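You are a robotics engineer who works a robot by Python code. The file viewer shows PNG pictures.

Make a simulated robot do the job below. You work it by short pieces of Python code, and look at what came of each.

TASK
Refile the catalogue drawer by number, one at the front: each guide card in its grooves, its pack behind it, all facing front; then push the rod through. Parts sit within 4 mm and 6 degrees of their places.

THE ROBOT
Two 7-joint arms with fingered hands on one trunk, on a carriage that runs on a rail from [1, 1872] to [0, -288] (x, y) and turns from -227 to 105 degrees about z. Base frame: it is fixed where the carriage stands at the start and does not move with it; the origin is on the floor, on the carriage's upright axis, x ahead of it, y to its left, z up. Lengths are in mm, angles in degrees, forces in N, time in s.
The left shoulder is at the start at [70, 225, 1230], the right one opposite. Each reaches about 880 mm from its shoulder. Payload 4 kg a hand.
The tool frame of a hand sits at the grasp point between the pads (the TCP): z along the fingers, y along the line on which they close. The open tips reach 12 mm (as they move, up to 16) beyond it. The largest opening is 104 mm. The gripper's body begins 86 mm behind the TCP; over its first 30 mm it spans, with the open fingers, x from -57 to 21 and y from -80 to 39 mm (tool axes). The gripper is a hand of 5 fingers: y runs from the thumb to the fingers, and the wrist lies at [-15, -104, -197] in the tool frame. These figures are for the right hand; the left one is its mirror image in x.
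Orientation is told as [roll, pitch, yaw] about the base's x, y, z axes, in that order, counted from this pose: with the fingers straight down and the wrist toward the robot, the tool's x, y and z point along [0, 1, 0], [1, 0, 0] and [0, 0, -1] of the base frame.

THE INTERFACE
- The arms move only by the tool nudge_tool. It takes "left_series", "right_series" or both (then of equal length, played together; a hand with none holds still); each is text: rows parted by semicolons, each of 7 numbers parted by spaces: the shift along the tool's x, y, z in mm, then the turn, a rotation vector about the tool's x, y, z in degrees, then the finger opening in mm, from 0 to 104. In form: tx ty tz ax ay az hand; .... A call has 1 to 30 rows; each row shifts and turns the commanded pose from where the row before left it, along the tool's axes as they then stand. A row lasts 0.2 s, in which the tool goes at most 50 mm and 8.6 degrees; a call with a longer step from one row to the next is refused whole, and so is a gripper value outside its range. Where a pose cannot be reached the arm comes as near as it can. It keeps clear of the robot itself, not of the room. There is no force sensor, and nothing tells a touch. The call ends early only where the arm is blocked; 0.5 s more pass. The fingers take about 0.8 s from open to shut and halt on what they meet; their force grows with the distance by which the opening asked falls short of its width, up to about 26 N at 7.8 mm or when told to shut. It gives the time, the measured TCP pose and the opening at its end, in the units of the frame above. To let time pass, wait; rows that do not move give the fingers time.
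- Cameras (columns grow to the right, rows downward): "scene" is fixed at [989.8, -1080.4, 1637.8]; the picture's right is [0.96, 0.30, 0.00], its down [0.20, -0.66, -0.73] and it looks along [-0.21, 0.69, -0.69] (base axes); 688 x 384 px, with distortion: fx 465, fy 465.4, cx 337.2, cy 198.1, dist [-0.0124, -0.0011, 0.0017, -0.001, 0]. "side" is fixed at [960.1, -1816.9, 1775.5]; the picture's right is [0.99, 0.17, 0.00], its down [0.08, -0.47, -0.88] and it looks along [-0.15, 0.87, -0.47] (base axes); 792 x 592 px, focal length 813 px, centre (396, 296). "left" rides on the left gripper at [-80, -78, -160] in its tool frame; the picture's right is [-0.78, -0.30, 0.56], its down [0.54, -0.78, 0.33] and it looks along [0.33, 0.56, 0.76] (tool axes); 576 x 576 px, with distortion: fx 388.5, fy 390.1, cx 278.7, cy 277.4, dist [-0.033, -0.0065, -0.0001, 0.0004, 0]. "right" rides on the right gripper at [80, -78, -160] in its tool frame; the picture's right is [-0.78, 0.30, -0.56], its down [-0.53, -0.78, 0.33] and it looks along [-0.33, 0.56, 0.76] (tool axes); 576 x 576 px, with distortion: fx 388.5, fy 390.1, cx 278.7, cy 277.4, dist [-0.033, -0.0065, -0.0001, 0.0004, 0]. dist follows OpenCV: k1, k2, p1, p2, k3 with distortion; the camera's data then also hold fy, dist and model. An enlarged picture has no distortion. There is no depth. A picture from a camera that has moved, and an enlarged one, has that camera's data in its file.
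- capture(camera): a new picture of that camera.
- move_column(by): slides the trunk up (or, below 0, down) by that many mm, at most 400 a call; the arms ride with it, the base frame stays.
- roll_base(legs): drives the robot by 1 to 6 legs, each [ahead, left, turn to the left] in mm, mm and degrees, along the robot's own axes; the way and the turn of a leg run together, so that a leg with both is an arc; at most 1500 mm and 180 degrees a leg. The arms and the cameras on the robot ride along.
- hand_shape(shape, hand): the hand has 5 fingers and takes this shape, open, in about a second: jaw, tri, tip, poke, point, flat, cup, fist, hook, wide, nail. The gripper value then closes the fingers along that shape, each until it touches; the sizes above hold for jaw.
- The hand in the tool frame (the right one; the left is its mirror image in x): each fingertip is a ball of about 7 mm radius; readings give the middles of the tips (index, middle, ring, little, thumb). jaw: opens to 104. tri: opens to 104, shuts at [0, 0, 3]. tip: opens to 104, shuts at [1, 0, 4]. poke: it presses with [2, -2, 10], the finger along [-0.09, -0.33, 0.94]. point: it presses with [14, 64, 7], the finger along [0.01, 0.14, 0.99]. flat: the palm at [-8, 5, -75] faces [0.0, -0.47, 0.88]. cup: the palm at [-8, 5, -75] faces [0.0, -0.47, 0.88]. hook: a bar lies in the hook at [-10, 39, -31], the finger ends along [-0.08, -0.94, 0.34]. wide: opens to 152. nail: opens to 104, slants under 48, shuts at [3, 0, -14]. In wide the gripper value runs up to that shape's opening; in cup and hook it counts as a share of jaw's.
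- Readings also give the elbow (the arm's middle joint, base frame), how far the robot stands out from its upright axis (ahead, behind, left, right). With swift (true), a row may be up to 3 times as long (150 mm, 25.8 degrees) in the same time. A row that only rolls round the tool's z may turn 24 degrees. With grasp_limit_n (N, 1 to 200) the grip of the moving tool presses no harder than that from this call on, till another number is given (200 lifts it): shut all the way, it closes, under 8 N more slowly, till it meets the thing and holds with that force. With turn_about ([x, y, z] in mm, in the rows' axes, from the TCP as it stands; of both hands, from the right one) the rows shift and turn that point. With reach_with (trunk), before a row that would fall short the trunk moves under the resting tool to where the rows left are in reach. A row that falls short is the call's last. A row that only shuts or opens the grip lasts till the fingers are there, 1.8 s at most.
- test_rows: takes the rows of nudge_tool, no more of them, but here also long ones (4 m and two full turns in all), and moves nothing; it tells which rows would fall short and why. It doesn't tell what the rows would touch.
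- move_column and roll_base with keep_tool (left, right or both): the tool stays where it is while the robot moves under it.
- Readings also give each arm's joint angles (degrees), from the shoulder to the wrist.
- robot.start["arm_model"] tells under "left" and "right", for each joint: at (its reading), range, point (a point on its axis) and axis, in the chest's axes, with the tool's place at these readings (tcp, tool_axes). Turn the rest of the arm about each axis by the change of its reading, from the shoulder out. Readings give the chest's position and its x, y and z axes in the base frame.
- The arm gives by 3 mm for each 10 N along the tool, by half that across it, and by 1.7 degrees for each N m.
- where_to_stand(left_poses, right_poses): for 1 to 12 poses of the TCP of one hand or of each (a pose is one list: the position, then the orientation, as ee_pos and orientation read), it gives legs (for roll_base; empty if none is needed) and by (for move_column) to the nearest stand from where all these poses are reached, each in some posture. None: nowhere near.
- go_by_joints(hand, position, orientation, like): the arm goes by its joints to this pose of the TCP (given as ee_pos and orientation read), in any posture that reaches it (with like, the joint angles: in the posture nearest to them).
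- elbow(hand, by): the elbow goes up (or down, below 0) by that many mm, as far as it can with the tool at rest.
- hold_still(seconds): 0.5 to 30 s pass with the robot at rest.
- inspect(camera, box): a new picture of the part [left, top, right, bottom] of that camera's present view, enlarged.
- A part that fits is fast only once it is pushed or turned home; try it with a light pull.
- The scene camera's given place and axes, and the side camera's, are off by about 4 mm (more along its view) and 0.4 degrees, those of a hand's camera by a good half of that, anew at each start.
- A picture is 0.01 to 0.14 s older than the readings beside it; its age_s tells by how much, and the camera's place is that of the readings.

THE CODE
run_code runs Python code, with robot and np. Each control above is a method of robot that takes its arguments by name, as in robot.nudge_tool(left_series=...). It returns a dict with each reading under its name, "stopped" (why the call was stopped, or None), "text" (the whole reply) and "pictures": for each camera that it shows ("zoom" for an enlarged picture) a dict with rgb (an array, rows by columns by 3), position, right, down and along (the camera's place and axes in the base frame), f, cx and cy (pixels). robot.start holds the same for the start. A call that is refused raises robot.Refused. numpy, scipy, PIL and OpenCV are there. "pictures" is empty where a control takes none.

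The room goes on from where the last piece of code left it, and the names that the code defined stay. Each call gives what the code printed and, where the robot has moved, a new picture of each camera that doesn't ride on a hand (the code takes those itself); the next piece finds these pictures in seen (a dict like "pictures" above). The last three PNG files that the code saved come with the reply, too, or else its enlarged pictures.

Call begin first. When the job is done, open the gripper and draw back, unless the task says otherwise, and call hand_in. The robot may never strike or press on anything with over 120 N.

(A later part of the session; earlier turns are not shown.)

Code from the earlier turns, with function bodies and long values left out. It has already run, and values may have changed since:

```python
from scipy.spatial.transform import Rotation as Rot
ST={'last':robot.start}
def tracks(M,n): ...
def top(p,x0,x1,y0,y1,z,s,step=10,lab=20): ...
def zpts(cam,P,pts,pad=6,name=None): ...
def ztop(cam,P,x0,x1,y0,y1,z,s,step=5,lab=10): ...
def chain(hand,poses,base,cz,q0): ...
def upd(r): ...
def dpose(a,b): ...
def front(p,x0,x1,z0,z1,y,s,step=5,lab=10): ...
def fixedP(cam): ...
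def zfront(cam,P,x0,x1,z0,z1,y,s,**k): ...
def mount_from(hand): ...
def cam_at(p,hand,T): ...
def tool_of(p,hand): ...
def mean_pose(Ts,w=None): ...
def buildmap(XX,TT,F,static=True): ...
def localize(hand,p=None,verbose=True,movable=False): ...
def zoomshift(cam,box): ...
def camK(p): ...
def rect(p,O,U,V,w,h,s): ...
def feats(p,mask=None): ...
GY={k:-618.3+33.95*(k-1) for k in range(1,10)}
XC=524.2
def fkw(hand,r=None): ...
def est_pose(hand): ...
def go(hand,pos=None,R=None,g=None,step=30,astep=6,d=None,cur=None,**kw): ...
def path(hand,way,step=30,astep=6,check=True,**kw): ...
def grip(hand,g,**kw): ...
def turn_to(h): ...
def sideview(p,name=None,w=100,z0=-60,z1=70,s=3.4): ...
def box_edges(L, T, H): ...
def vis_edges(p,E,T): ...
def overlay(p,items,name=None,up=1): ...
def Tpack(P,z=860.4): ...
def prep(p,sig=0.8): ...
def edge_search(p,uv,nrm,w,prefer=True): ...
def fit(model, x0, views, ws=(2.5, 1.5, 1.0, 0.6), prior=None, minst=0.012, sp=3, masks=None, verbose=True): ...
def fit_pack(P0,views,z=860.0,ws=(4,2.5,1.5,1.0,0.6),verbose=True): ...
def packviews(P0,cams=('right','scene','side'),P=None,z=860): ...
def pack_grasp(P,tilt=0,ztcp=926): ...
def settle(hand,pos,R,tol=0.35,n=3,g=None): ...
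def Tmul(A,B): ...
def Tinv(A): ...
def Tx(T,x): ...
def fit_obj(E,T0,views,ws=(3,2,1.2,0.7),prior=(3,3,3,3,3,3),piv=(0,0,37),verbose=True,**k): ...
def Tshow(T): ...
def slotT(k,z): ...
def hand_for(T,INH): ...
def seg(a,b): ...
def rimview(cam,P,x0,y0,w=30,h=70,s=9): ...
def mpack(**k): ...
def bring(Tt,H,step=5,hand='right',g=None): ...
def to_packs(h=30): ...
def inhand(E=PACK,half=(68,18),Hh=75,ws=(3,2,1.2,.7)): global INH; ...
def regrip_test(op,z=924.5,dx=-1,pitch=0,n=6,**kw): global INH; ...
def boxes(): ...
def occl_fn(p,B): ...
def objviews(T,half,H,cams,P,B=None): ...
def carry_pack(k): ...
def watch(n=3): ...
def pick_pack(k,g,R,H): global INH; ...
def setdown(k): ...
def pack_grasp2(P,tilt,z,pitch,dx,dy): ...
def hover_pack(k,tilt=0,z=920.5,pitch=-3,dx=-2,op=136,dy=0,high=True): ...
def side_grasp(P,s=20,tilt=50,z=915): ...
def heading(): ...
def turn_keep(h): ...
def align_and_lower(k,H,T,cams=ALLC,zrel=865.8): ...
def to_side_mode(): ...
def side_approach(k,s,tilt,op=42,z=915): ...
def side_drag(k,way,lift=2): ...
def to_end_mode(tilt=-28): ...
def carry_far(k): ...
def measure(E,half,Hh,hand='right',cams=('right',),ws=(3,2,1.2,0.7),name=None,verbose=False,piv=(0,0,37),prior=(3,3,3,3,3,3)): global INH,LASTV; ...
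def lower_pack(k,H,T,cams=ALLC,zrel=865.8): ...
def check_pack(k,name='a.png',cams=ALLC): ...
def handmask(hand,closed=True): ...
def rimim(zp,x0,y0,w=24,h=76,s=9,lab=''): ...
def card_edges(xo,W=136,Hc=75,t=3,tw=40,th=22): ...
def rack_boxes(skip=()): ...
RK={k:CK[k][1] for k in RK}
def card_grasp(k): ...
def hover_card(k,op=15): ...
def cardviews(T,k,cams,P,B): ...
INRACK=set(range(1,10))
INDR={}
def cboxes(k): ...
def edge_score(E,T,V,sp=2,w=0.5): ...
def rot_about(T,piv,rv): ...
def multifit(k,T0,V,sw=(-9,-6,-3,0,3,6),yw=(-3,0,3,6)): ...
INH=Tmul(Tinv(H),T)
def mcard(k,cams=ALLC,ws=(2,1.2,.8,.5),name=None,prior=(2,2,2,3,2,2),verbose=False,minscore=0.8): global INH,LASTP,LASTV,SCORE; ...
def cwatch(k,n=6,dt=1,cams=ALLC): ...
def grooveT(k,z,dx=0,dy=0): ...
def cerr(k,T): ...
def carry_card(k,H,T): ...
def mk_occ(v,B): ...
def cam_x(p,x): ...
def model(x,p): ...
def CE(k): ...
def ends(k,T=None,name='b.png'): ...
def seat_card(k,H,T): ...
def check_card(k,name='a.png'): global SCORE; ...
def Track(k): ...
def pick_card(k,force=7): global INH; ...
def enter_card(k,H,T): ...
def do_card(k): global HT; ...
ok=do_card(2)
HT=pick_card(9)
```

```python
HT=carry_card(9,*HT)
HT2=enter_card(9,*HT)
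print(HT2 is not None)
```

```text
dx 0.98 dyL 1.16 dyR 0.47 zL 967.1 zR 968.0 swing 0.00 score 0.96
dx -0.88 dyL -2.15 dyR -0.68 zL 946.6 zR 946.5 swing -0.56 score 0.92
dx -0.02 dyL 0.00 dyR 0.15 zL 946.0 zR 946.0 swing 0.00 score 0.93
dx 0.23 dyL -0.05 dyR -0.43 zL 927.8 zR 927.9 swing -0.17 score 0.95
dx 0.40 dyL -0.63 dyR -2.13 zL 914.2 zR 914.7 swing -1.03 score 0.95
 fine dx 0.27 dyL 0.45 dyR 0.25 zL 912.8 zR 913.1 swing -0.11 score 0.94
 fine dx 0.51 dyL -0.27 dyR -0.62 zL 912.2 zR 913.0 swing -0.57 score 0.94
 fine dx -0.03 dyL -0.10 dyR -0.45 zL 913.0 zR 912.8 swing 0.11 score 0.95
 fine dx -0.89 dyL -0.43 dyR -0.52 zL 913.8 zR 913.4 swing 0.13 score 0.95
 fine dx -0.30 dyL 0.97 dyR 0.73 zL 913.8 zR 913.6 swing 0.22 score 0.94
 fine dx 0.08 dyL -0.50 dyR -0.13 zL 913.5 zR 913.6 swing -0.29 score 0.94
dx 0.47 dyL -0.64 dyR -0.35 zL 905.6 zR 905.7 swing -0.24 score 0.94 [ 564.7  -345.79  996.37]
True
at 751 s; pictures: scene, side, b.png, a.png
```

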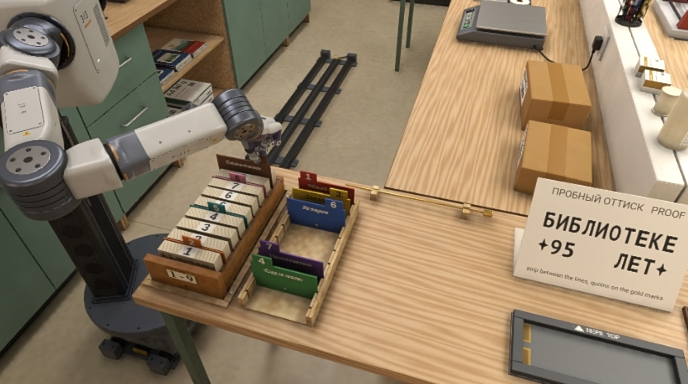

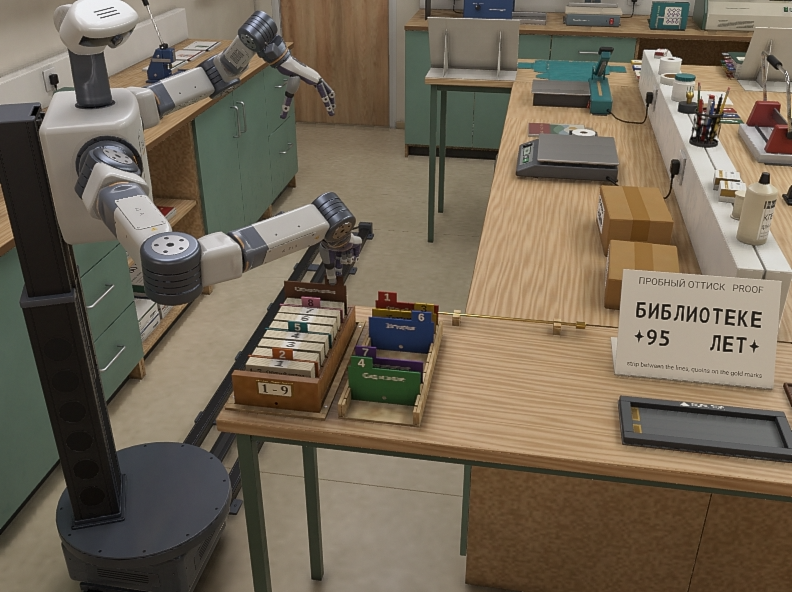

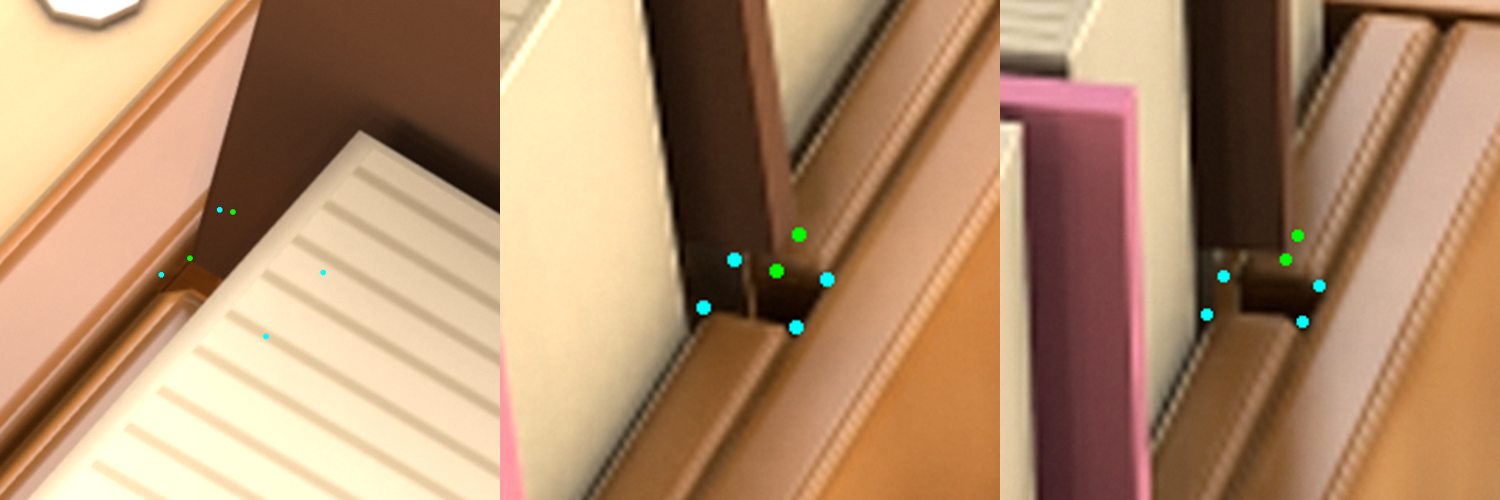

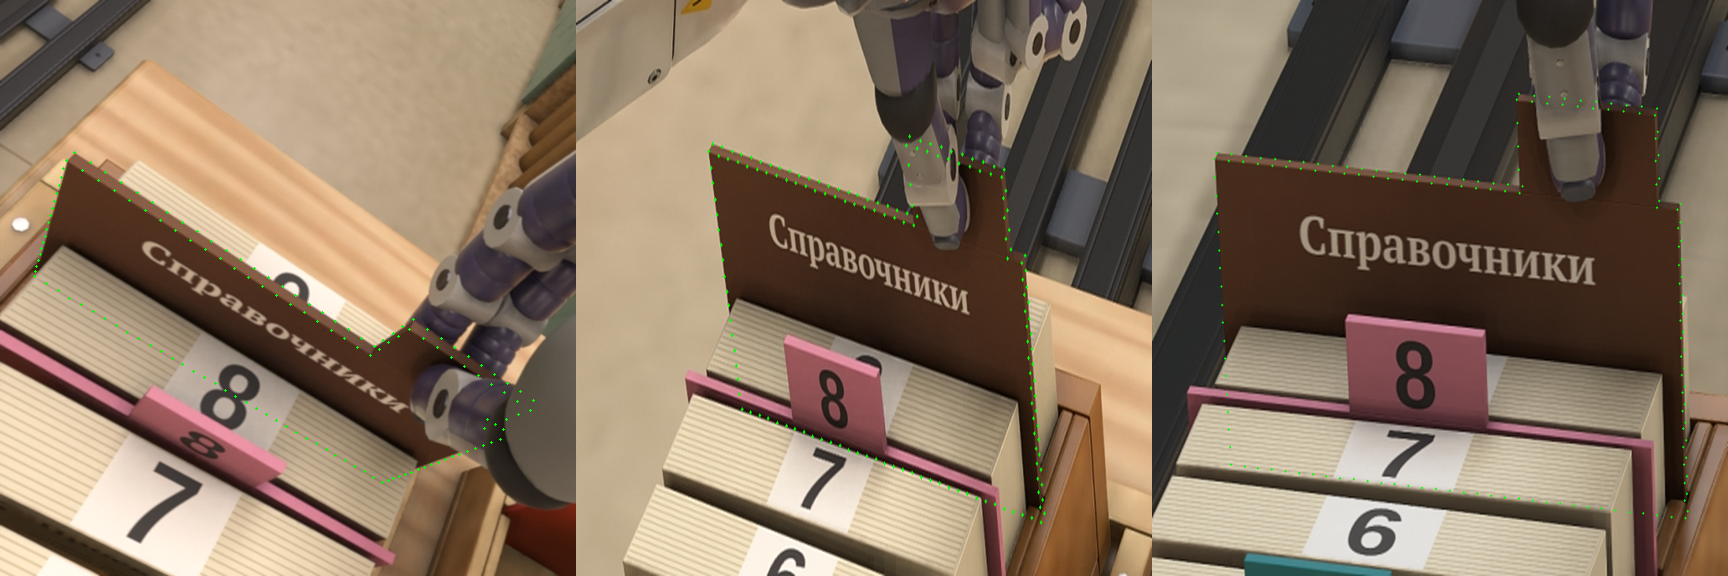

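```python
ok=seat_card(9,*HT2)
if ok:
    check_card(9,'c.png')
    print(do_card(6))
```

```text
dx 1.11 dyL -0.71 dyR -0.55 zL 885.1 zR 886.6 swing 0.06 score 0.94
dx 1.51 dyL -1.91 dyR -3.04 zL 862.7 zR 866.0 swing -2.66 score 0.87 [ 564.03 -345.49  957.19]
card 9 dx 0.53 dyL -0.14 dyR -0.44 zL 865.9 zR 867.0 swing -0.23 score 0.97
loc n 128 inl 91 d [ 0.37 -0.23  0.07 -0.02  0.01 -0.12] sd [0.13 0.13 0.2  0.02 0.02 0.01]
[-0.2  -0.87 25.37 -0.09 -0.16 -0.04]
err [ 0.38 -0.33 -0.24  0.31  0.44 -0.09]
0.6 [[7.8, 5.4, 3.9], [-8.5, 5.1, 4.6]] [-0.7, -7.9, 2.3]
[ 720.33 -401.66  880.46   -0.15   -0.76   -0.25] [ 759.99 -400.73  969.82] 0.96
score 0.77 -> multistart
scores [np.float64(0.9), np.float64(0.9), np.float64(0.88), np.float64(0.87), np.float64(0.8), np.float64(0.78)]
[ 723.32 -406.3   902.54   -2.38   -2.51    0.42] 0.85
[ 721.32 -408.25  902.45   -5.46   -1.48    1.18] 0.84
[ 721.31 -408.21  902.51   -5.53   -1.51    1.18] 0.84
score 0.79 -> multistart
scores [np.float64(0.9), np.float64(0.79), np.float64(0.78), np.float64(0.78), np.float64(0.77), np.float64(0.77)]
dx 3.71 dyL 1.24 dyR 0.28 zL 962.9 zR 968.0 swing 1.95 score 0.95
dx -1.33 dyL -3.28 dyR 0.72 zL 948.0 zR 945.5 swing -0.11 score 0.96
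dx -0.20 dyL -1.18 dyR -0.50 zL 946.0 zR 946.2 swing -0.64 score 0.96
dx 1.38 dyL 1.84 dyR -1.16 zL 926.3 zR 928.5 swing -0.29 score 0.95
dx -0.47 dyL 1.02 dyR 0.44 zL 913.9 zR 913.9 swing 0.30 score 0.94
 fine dx -0.04 dyL 0.13 dyR 0.02 zL 914.4 zR 914.3 swing 0.36 score 0.94
dx 0.52 dyL -0.17 dyR -0.37 zL 904.7 zR 905.5 swing -0.43 score 0.93 [ 565.19 -447.25  994.13]
dx -0.01 dyL -0.64 dyR -0.57 zL 884.9 zR 885.6 swing 0.00 score 0.93
dx 0.19 dyL 0.12 dyR 0.30 zL 866.5 zR 866.8 swing 0.41 score 0.92 [ 565.13 -447.92  955.75]
card 6 dx 0.02 dyL 0.47 dyR 0.48 zL 866.5 zR 866.7 swing 0.07 score 0.97
True
at 785 s; pictures: scene, side, c.png, b.png, a.png
```

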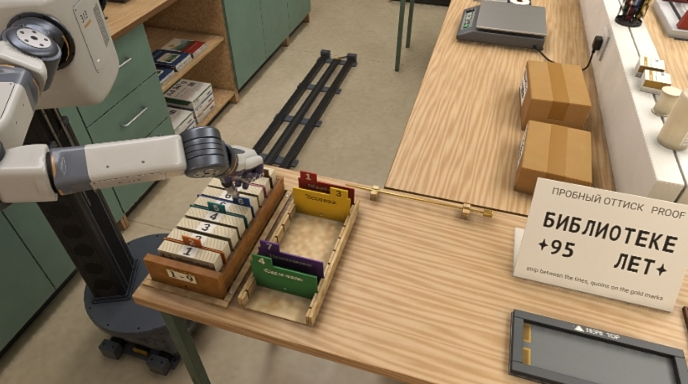

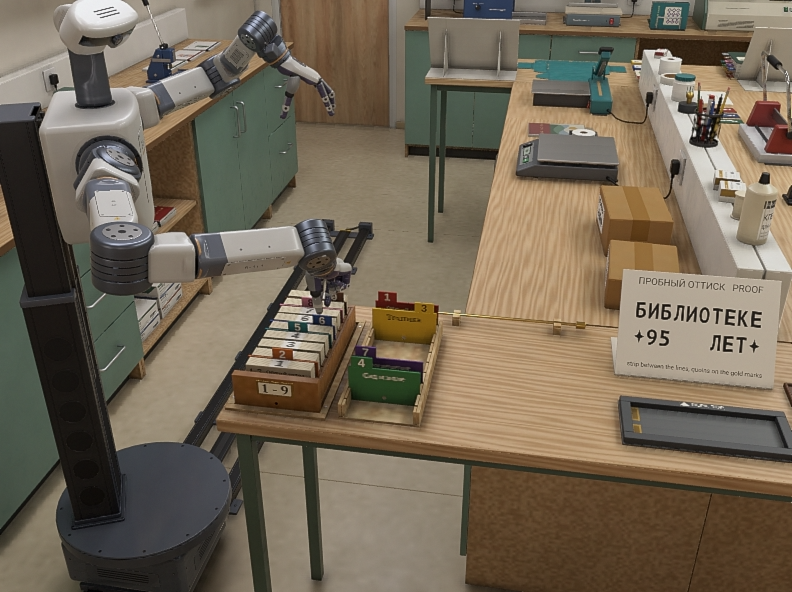

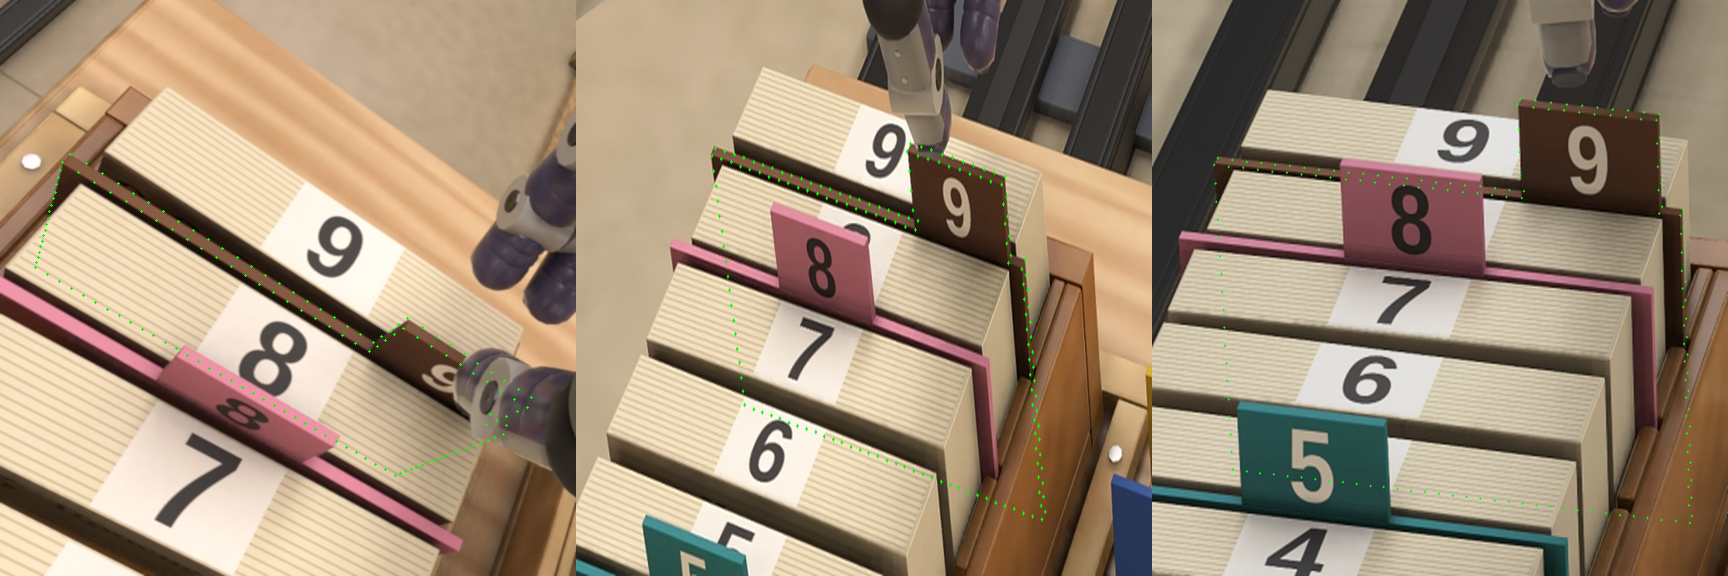

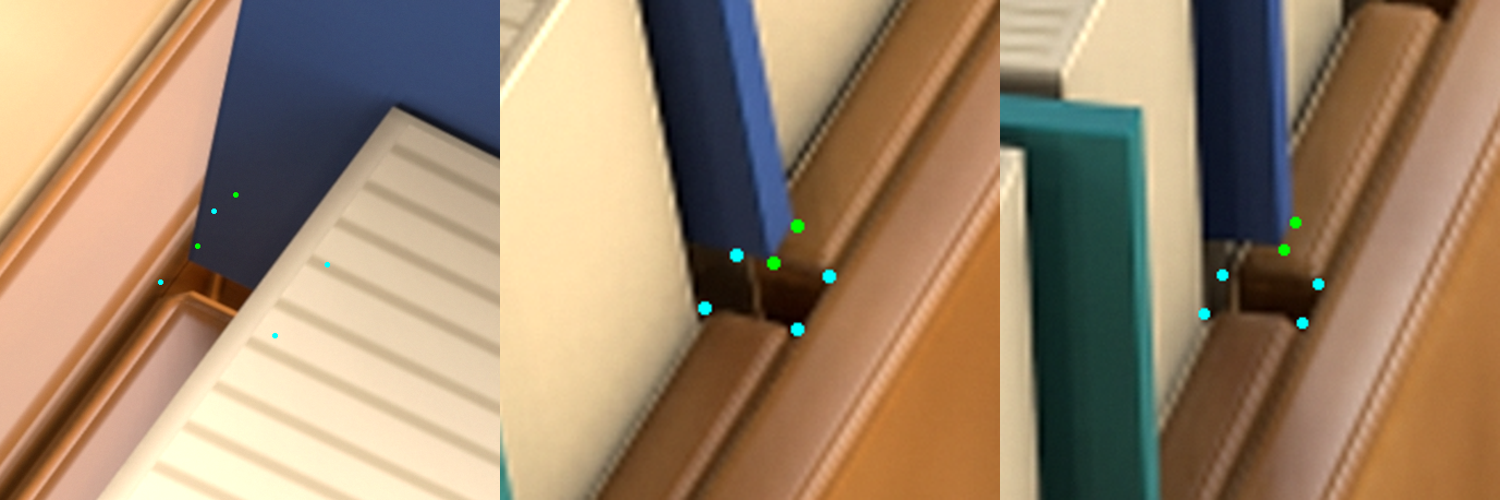

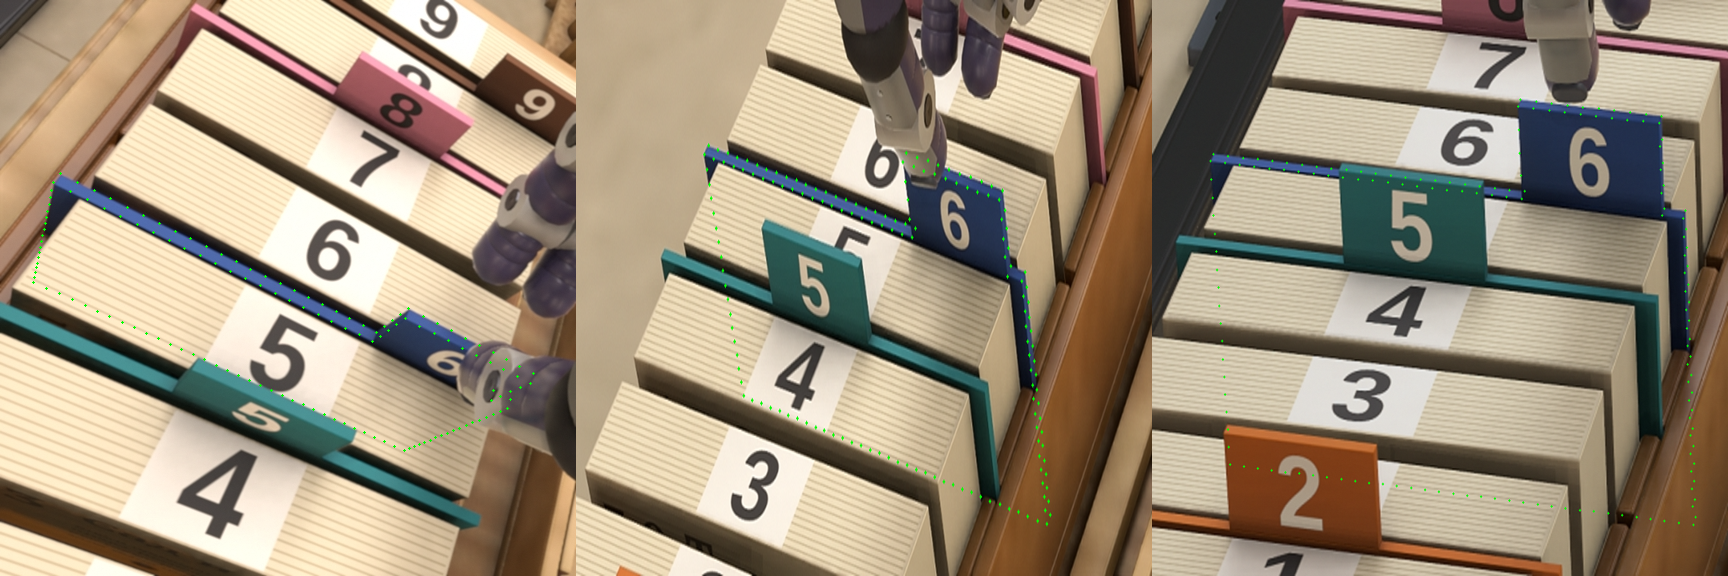

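```python
print(do_card(3))
```

```text
loc n 101 inl 69 d [ 0.09  0.17 -0.26 -0.03  0.1  -0.03] sd [0.16 0.15 0.26 0.02 0.03 0.01]
[ 0.25  0.27 24.8   0.03  0.28  0.18]
err [-0.35  0.5  -0.62  0.02  0.31  0.16]
0.0 [[9.0, 6.2, 4.7], [-9.0, 5.9, 4.1]] [0.5, -7.4, 2.3]
[ 718.94 -365.21  880.56    0.14   -0.33    0.02] [ 758.88 -364.82  970.15] 0.96
[ 719.39 -368.39  902.96   -1.45   -0.26    0.89] 0.96
[ 720.33 -367.74  902.71   -1.49   -0.87   -0.34] 0.97
[ 718.91 -368.25  903.63   -1.29    0.16    0.37] 0.96
[ 718.91 -368.21  903.59   -1.29    0.15    0.37] 0.97
dx 1.27 dyL 0.62 dyR 1.08 zL 965.5 zR 967.4 swing -0.42 score 0.97
dx 0.28 dyL -1.96 dyR -1.50 zL 946.2 zR 946.7 swing -0.27 score 0.96
dx -0.08 dyL -0.19 dyR 0.18 zL 945.3 zR 945.8 swing -0.18 score 0.96
dx -0.55 dyL 1.04 dyR 0.34 zL 928.6 zR 927.7 swing -0.05 score 0.94
dx 1.01 dyL -0.84 dyR -0.46 zL 914.4 zR 914.7 swing 0.09 score 0.94
 fine dx 2.53 dyL 2.49 dyR 0.16 zL 910.2 zR 915.2 swing 0.42 score 0.93
 fine dx 2.48 dyL 2.55 dyR 0.29 zL 910.3 zR 913.4 swing 0.49 score 0.93
 fine dx 2.33 dyL 2.62 dyR 0.82 zL 910.3 zR 913.4 swing 0.60 score 0.94
 fine dx 2.17 dyL 2.64 dyR 0.83 zL 910.3 zR 913.9 swing 0.41 score 0.94
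 fine dx 2.14 dyL 2.62 dyR -0.25 zL 910.4 zR 914.5 swing 0.79 score 0.95
score 0.63 -> multistart
scores [np.float64(0.81), np.float64(0.73), np.float64(0.68), np.float64(0.67), np.float64(0.66), np.float64(0.64)]
 fine dx -6.19 dyL -2.41 dyR -0.71 zL 920.6 zR 911.6 swing -0.97 score 0.95
dx -7.02 dyL -2.24 dyR 2.08 zL 911.1 zR 900.3 swing 0.61 score 0.95 [ 564.31 -548.92  991.89]
not entered
False
at 814 s; pictures: scene, side, b.png, a.png, c.png
```

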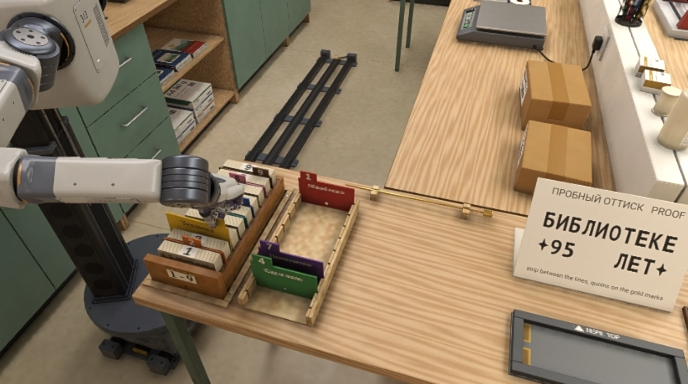

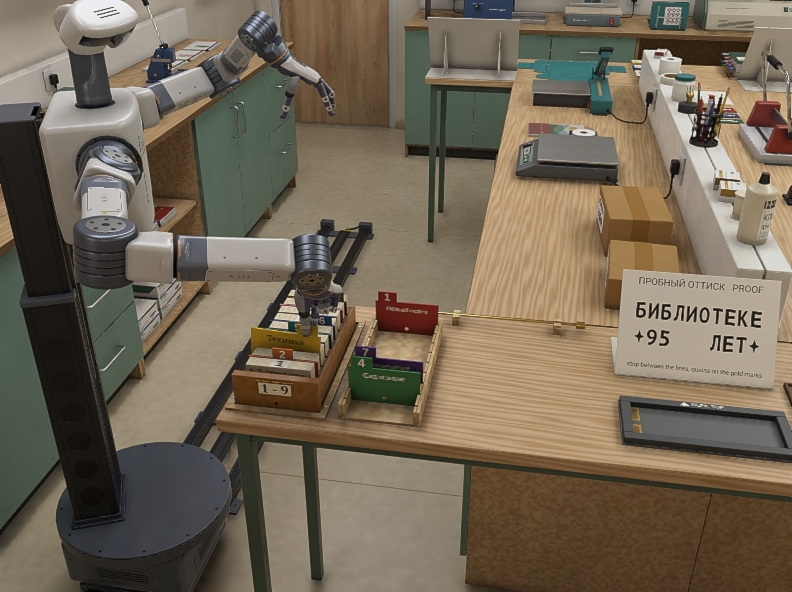

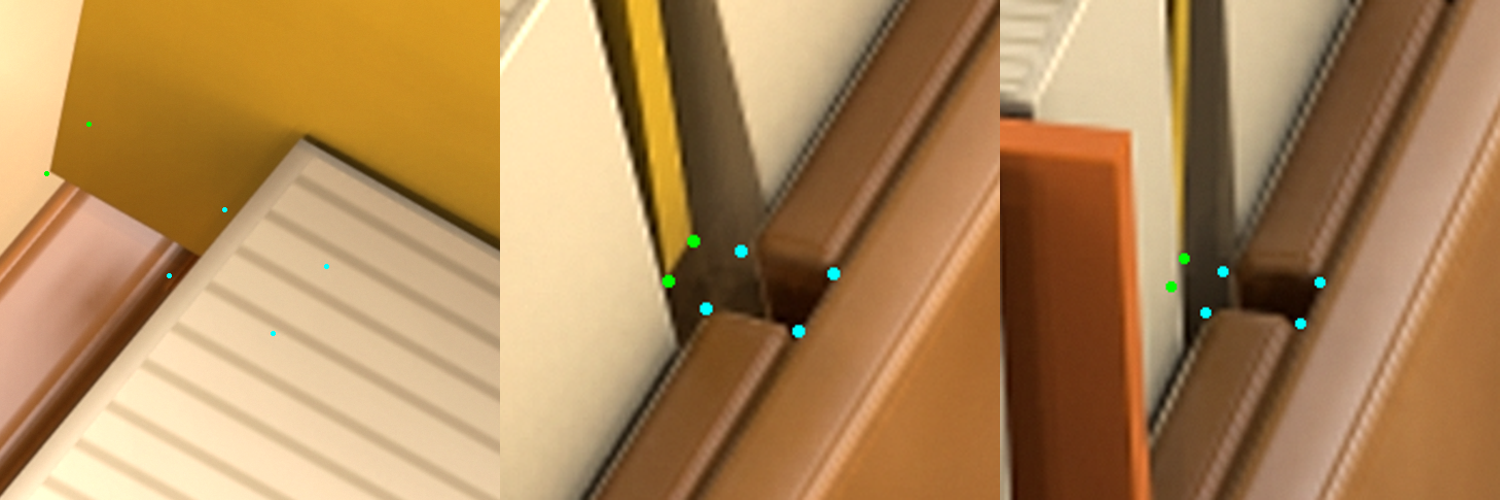

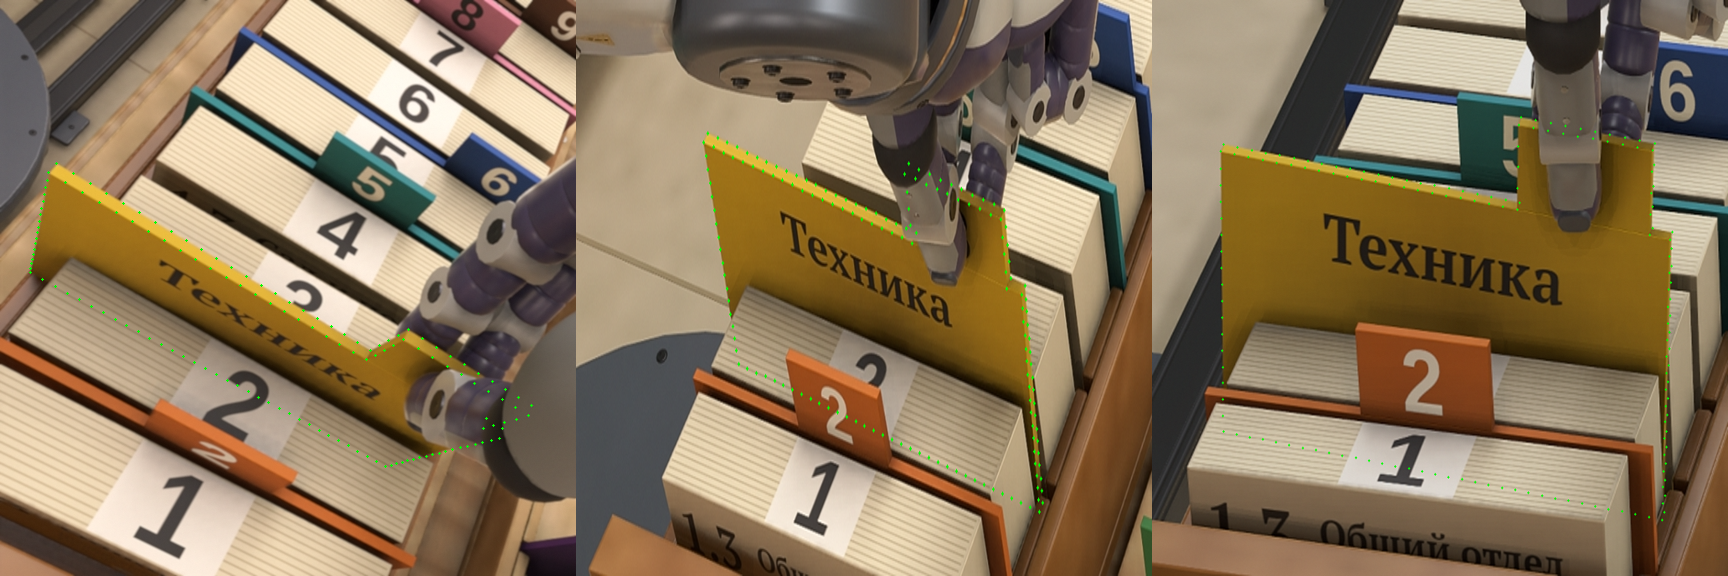

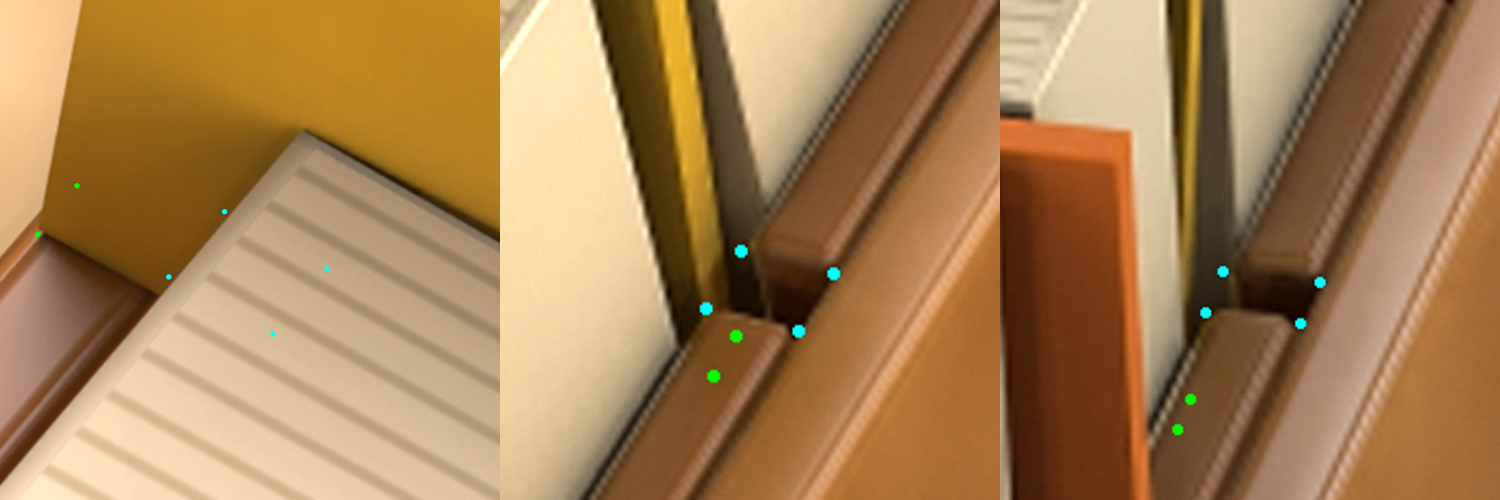

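```python
r=ST['last'];print(r['right_opening'],r['right_fingertips'],r['right_orientation'] if 'right_orientation' in r else '')
go('right',d=(0,0,28),step=4)
H,T=mcard(3,ws=(3,2,1.2,.8,.5));print(cerr(3,T),Tshow(H))
H,T=cwatch(3,n=3)
```

```text
0.0 [[9.3, 6.6, 5.5], [-9.6, 6.3, 3.4], [-25.5, -3.3, -66.1], [-36.4, -6.0, -71.0], [-0.7, -7.8, 2.8]] [7.4, -0.1, 93.0]
dx -4.80 dyL -2.32 dyR 2.80 zL 935.7 zR 928.4 swing 0.69 score 0.96 [ 564.52 -548.78 1020.46    4.22 -172.59    0.08]
817.2 [ 519.41 -550.35  932.46    0.75    3.15    2.15] 0.96 0.0 [[9.3, 6.6, 5.5], [-9.4, 6.2, 3.4]] [-0.7, -7.8, 2.8]
818.2 [ 519.39 -550.37  932.45    0.71    3.15    2.18] 0.96 0.0 [[9.3, 6.6, 5.5], [-9.4, 6.2, 3.4]] [-0.7, -7.8, 2.8]
819.2 [ 519.56 -550.28  932.54    0.89    2.96    2.22] 0.97 0.0 [[9.3, 6.6, 5.5], [-8.6, 6.2, 2.9]] [-0.7, -7.8, 2.8]
at 819 s; pictures: scene, side, a.png
```

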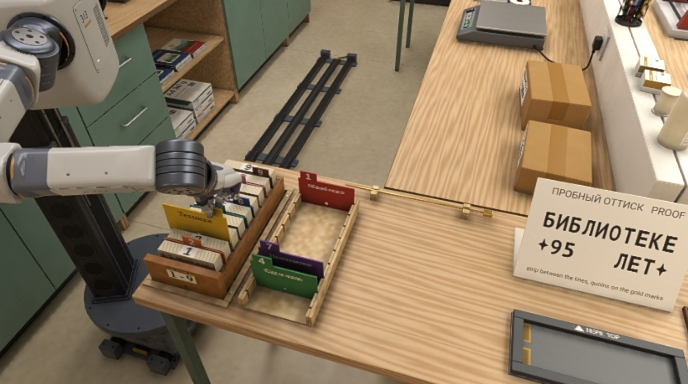

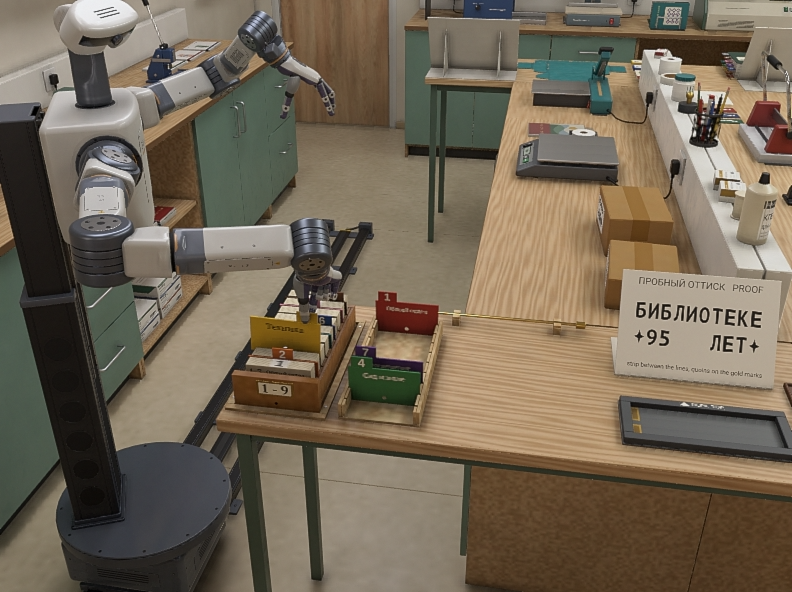

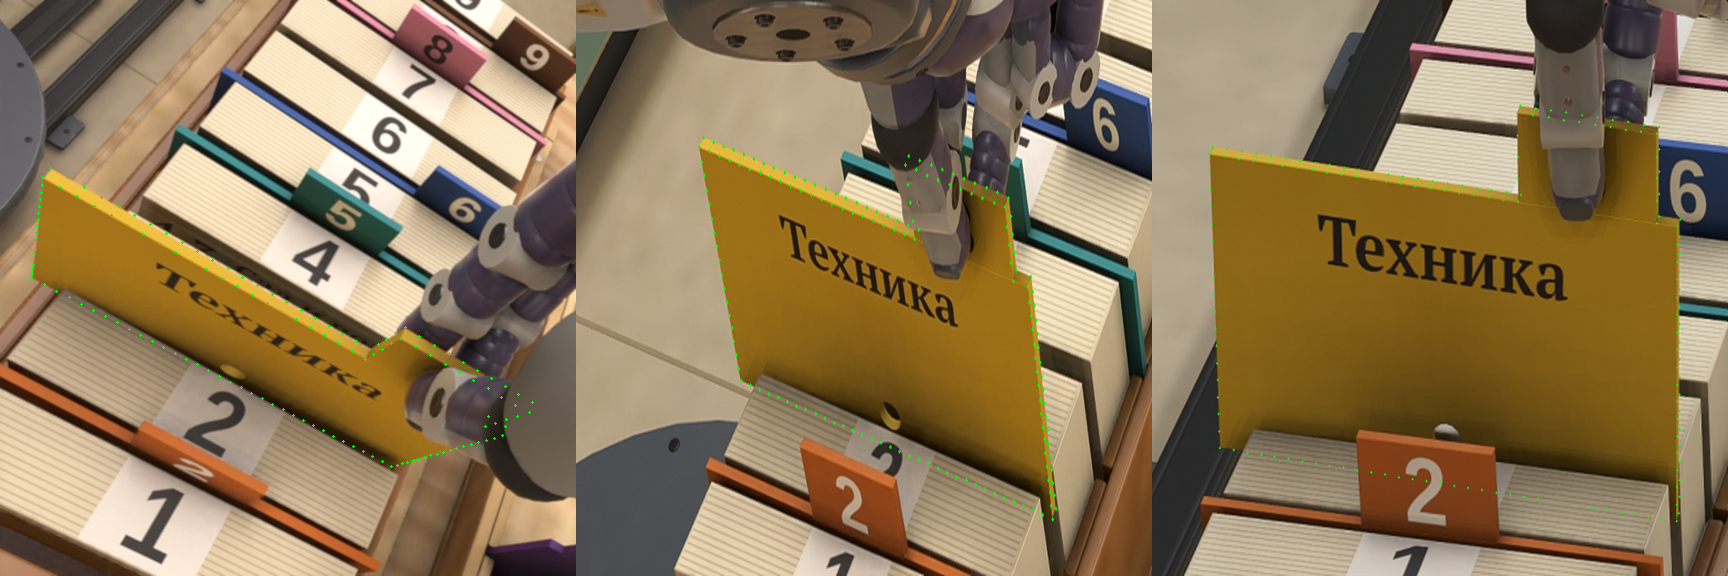

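```python
def errs(k,T):
    L=T[0]+T[1]@[-68,0,0];Rr=T[0]+T[1]@[68,0,0];return T[0][0]-XC,L[1]-GY[k],Rr[1]-GY[k],L[2],Rr[2]
def fine_enter(k,H,T,zf=915.5):
    for i in range(8):
        e=errs(k,T)
        if abs(e[0])<0.55 and max(abs(e[1]),abs(e[2]))<0.45 and abs(e[3]-e[4])<1.5 and T[0][2]<zf+2: break
        if min(e[3],e[4])<911.5:
            go('right',d=(0,0,5),step=3);H,T=mcard(k);print(' lift',cerr(k,T));continue
        Hn=hand_for(grooveT(k,zf),INH);d=dpose(Hn,H)*0.8
        go('right',H[0]+d[:3],Rot.from_rotvec(np.radians(d[3:])).as_matrix()@H[1],cur=H,step=3);H,T=mcard(k);print(' fine',cerr(k,T))
    e=errs(k,T)
    ends(k,T,'b.png')
    if abs(e[0])>0.9 or max(abs(e[1]),abs(e[2]))>0.8: print('not aligned');return None
    go('right',d=(0,0,-(T[0][2]-906)),step=1.6);H,T=mcard(k,name='a.png');print(cerr(k,T),H[0]);e=errs(k,T)
    if max(e[3],e[4])>908.3 or max(abs(e[1]),abs(e[2]))>1.5: print('not entered');ends(k,T,'c.png');return None
    return H,T
def enter_card(k,H,T):
    bring(grooveT(k,946),H,step=5);H,T=mcard(k);print(cerr(k,T))
    for i in range(3):
        e=errs(k,T)
        if abs(e[0])<1.5 and max(abs(e[1]),abs(e[2]))<1.2: break
        bring(grooveT(k,946),H,step=5);H,T=mcard(k);print(cerr(k,T))
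    else: print('not aligned high');return None
    bring(grooveT(k,928),H,step=4);H,T=mcard(k);print(cerr(k,T))
    bring(grooveT(k,916),H,step=4);H,T=mcard(k);print(cerr(k,T))
    return fine_enter(k,H,T)
bring(grooveT(3,930),H,step=3);H,T=mcard(3);print(cerr(3,T))
bring(grooveT(3,917),H,step=3);H,T=mcard(3);print(cerr(3,T))
HT=fine_enter(3,H,T)
```

```text
dx 0.69 dyL -2.28 dyR -0.59 zL 929.8 zR 930.1 swing -0.70 score 0.96
dx -3.39 dyL -1.75 dyR -0.87 zL 921.5 zR 916.7 swing -0.48 score 0.95
 fine dx -1.81 dyL -0.40 dyR -0.61 zL 917.3 zR 915.7 swing -0.10 score 0.95
 fine dx 0.27 dyL 0.20 dyR -0.01 zL 915.1 zR 914.6 swing 0.02 score 0.95
dx 1.30 dyL 0.43 dyR -0.57 zL 905.9 zR 907.2 swing -0.35 score 0.94 [ 565.51 -549.53  996.32]
at 824 s; pictures: scene, side, b.png, a.png
```

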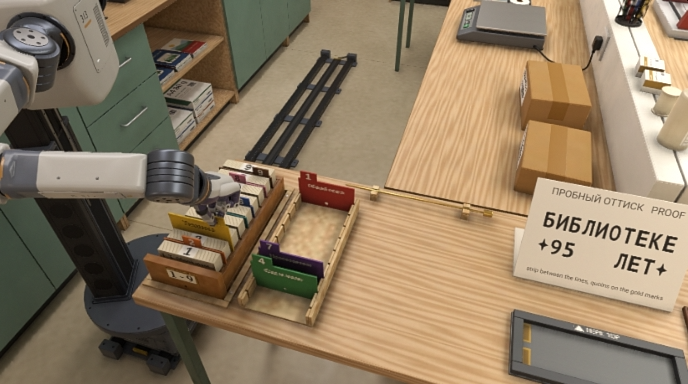

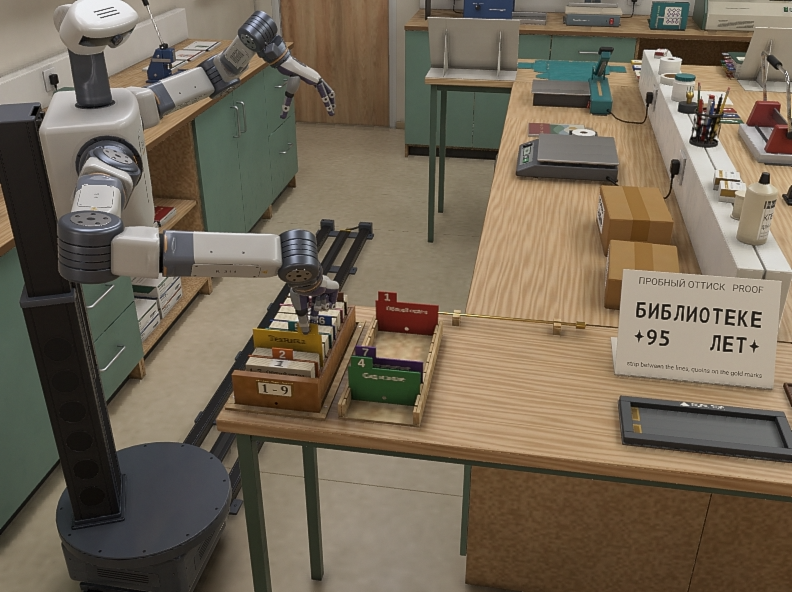

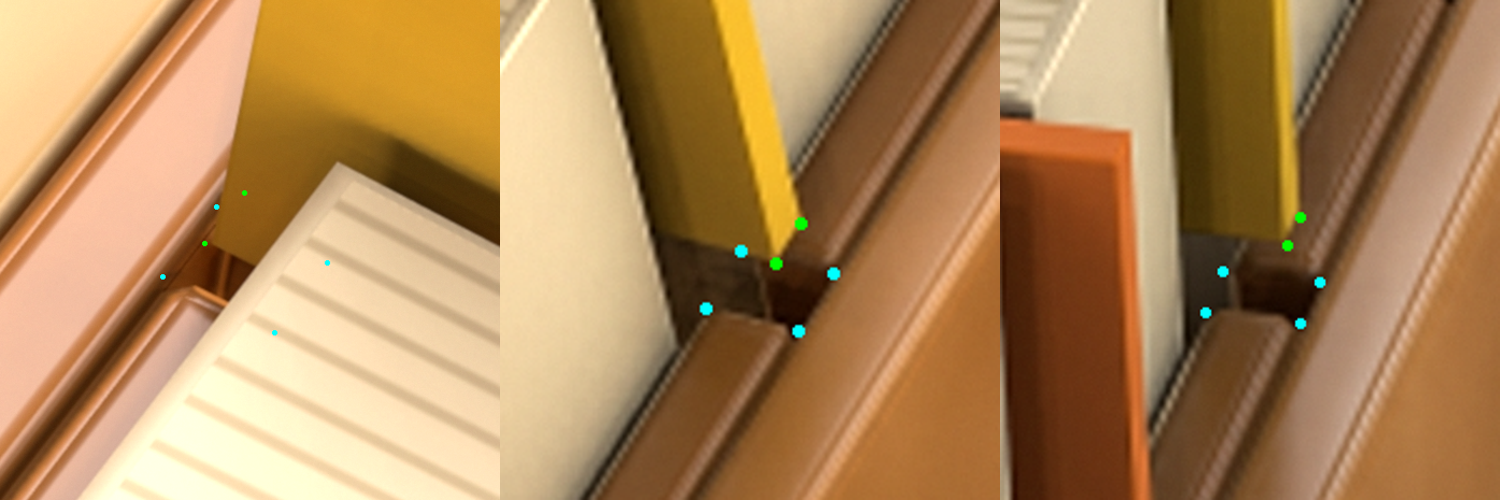

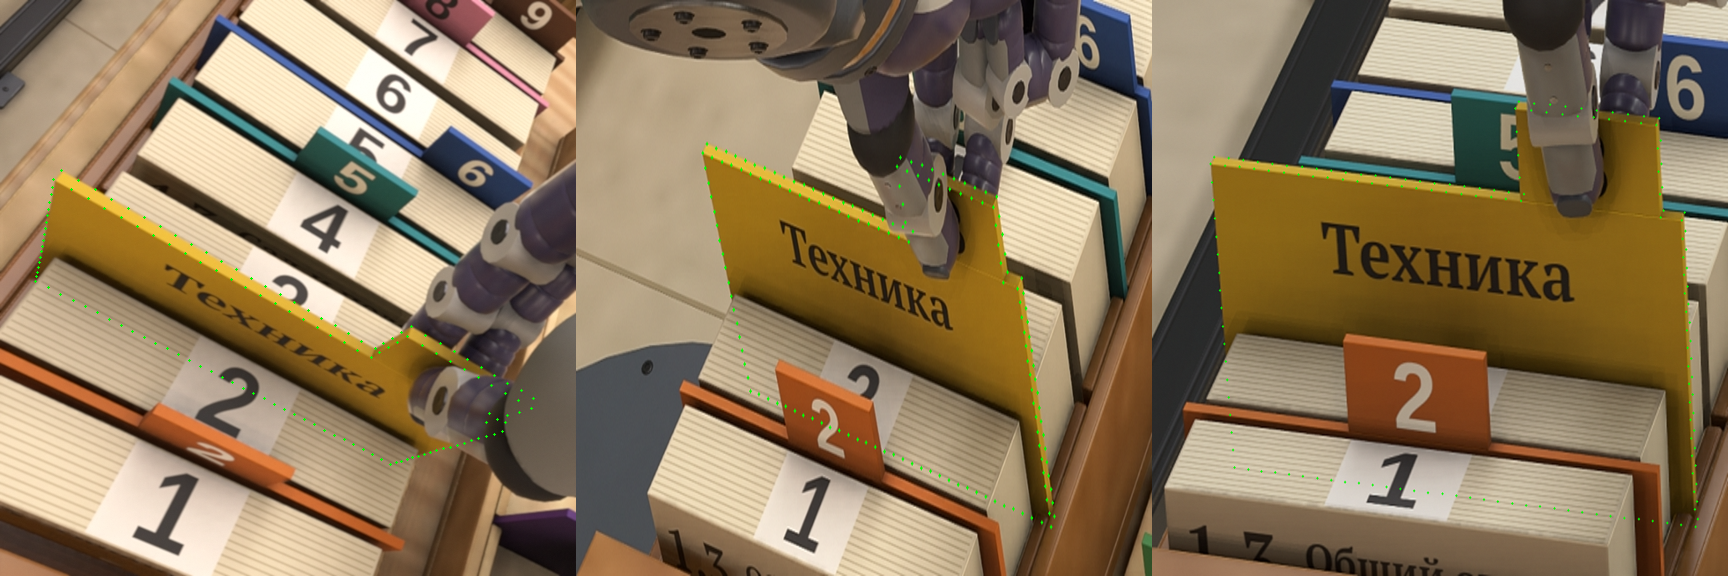

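```python
ok=seat_card(3,*HT)
if ok:
    check_card(3,'c.png')
    HT=pick_card(4)
```

```text
dx 1.37 dyL 0.29 dyR -0.53 zL 884.8 zR 885.9 swing -0.45 score 0.94
dx -0.22 dyL 0.10 dyR -0.66 zL 866.9 zR 867.5 swing -0.30 score 0.93 [ 563.86 -549.53  956.5 ]
card 3 dx -0.71 dyL 0.54 dyR 0.08 zL 866.7 zR 866.9 swing 0.21 score 0.98
loc n 162 inl 97 d [ 0.12  0.43  0.15  0.02  0.03 -0.1 ] sd [0.16 0.15 0.2  0.02 0.03 0.01]
[ 0.97  1.15 26.24  0.34  0.04  0.2 ]
err [ 0.86 -0.34 -0.12 -0.1  -0.21 -0.35]
0.0 [[9.7, 7.3, 3.6], [-8.7, 6.4, 4.4]] [-0.8, -6.6, 2.6]
[ 718.14 -586.07  879.48   -0.29    1.     -0.32] [ 675.34 -586.01  969.54] 0.92
[ 717.39 -589.49  901.78   -1.84    1.37   -1.22] 0.94
[ 717.39 -589.43  901.78   -1.79    1.37   -1.22] 0.94
at 841 s; pictures: scene, side, c.png, a.png
```

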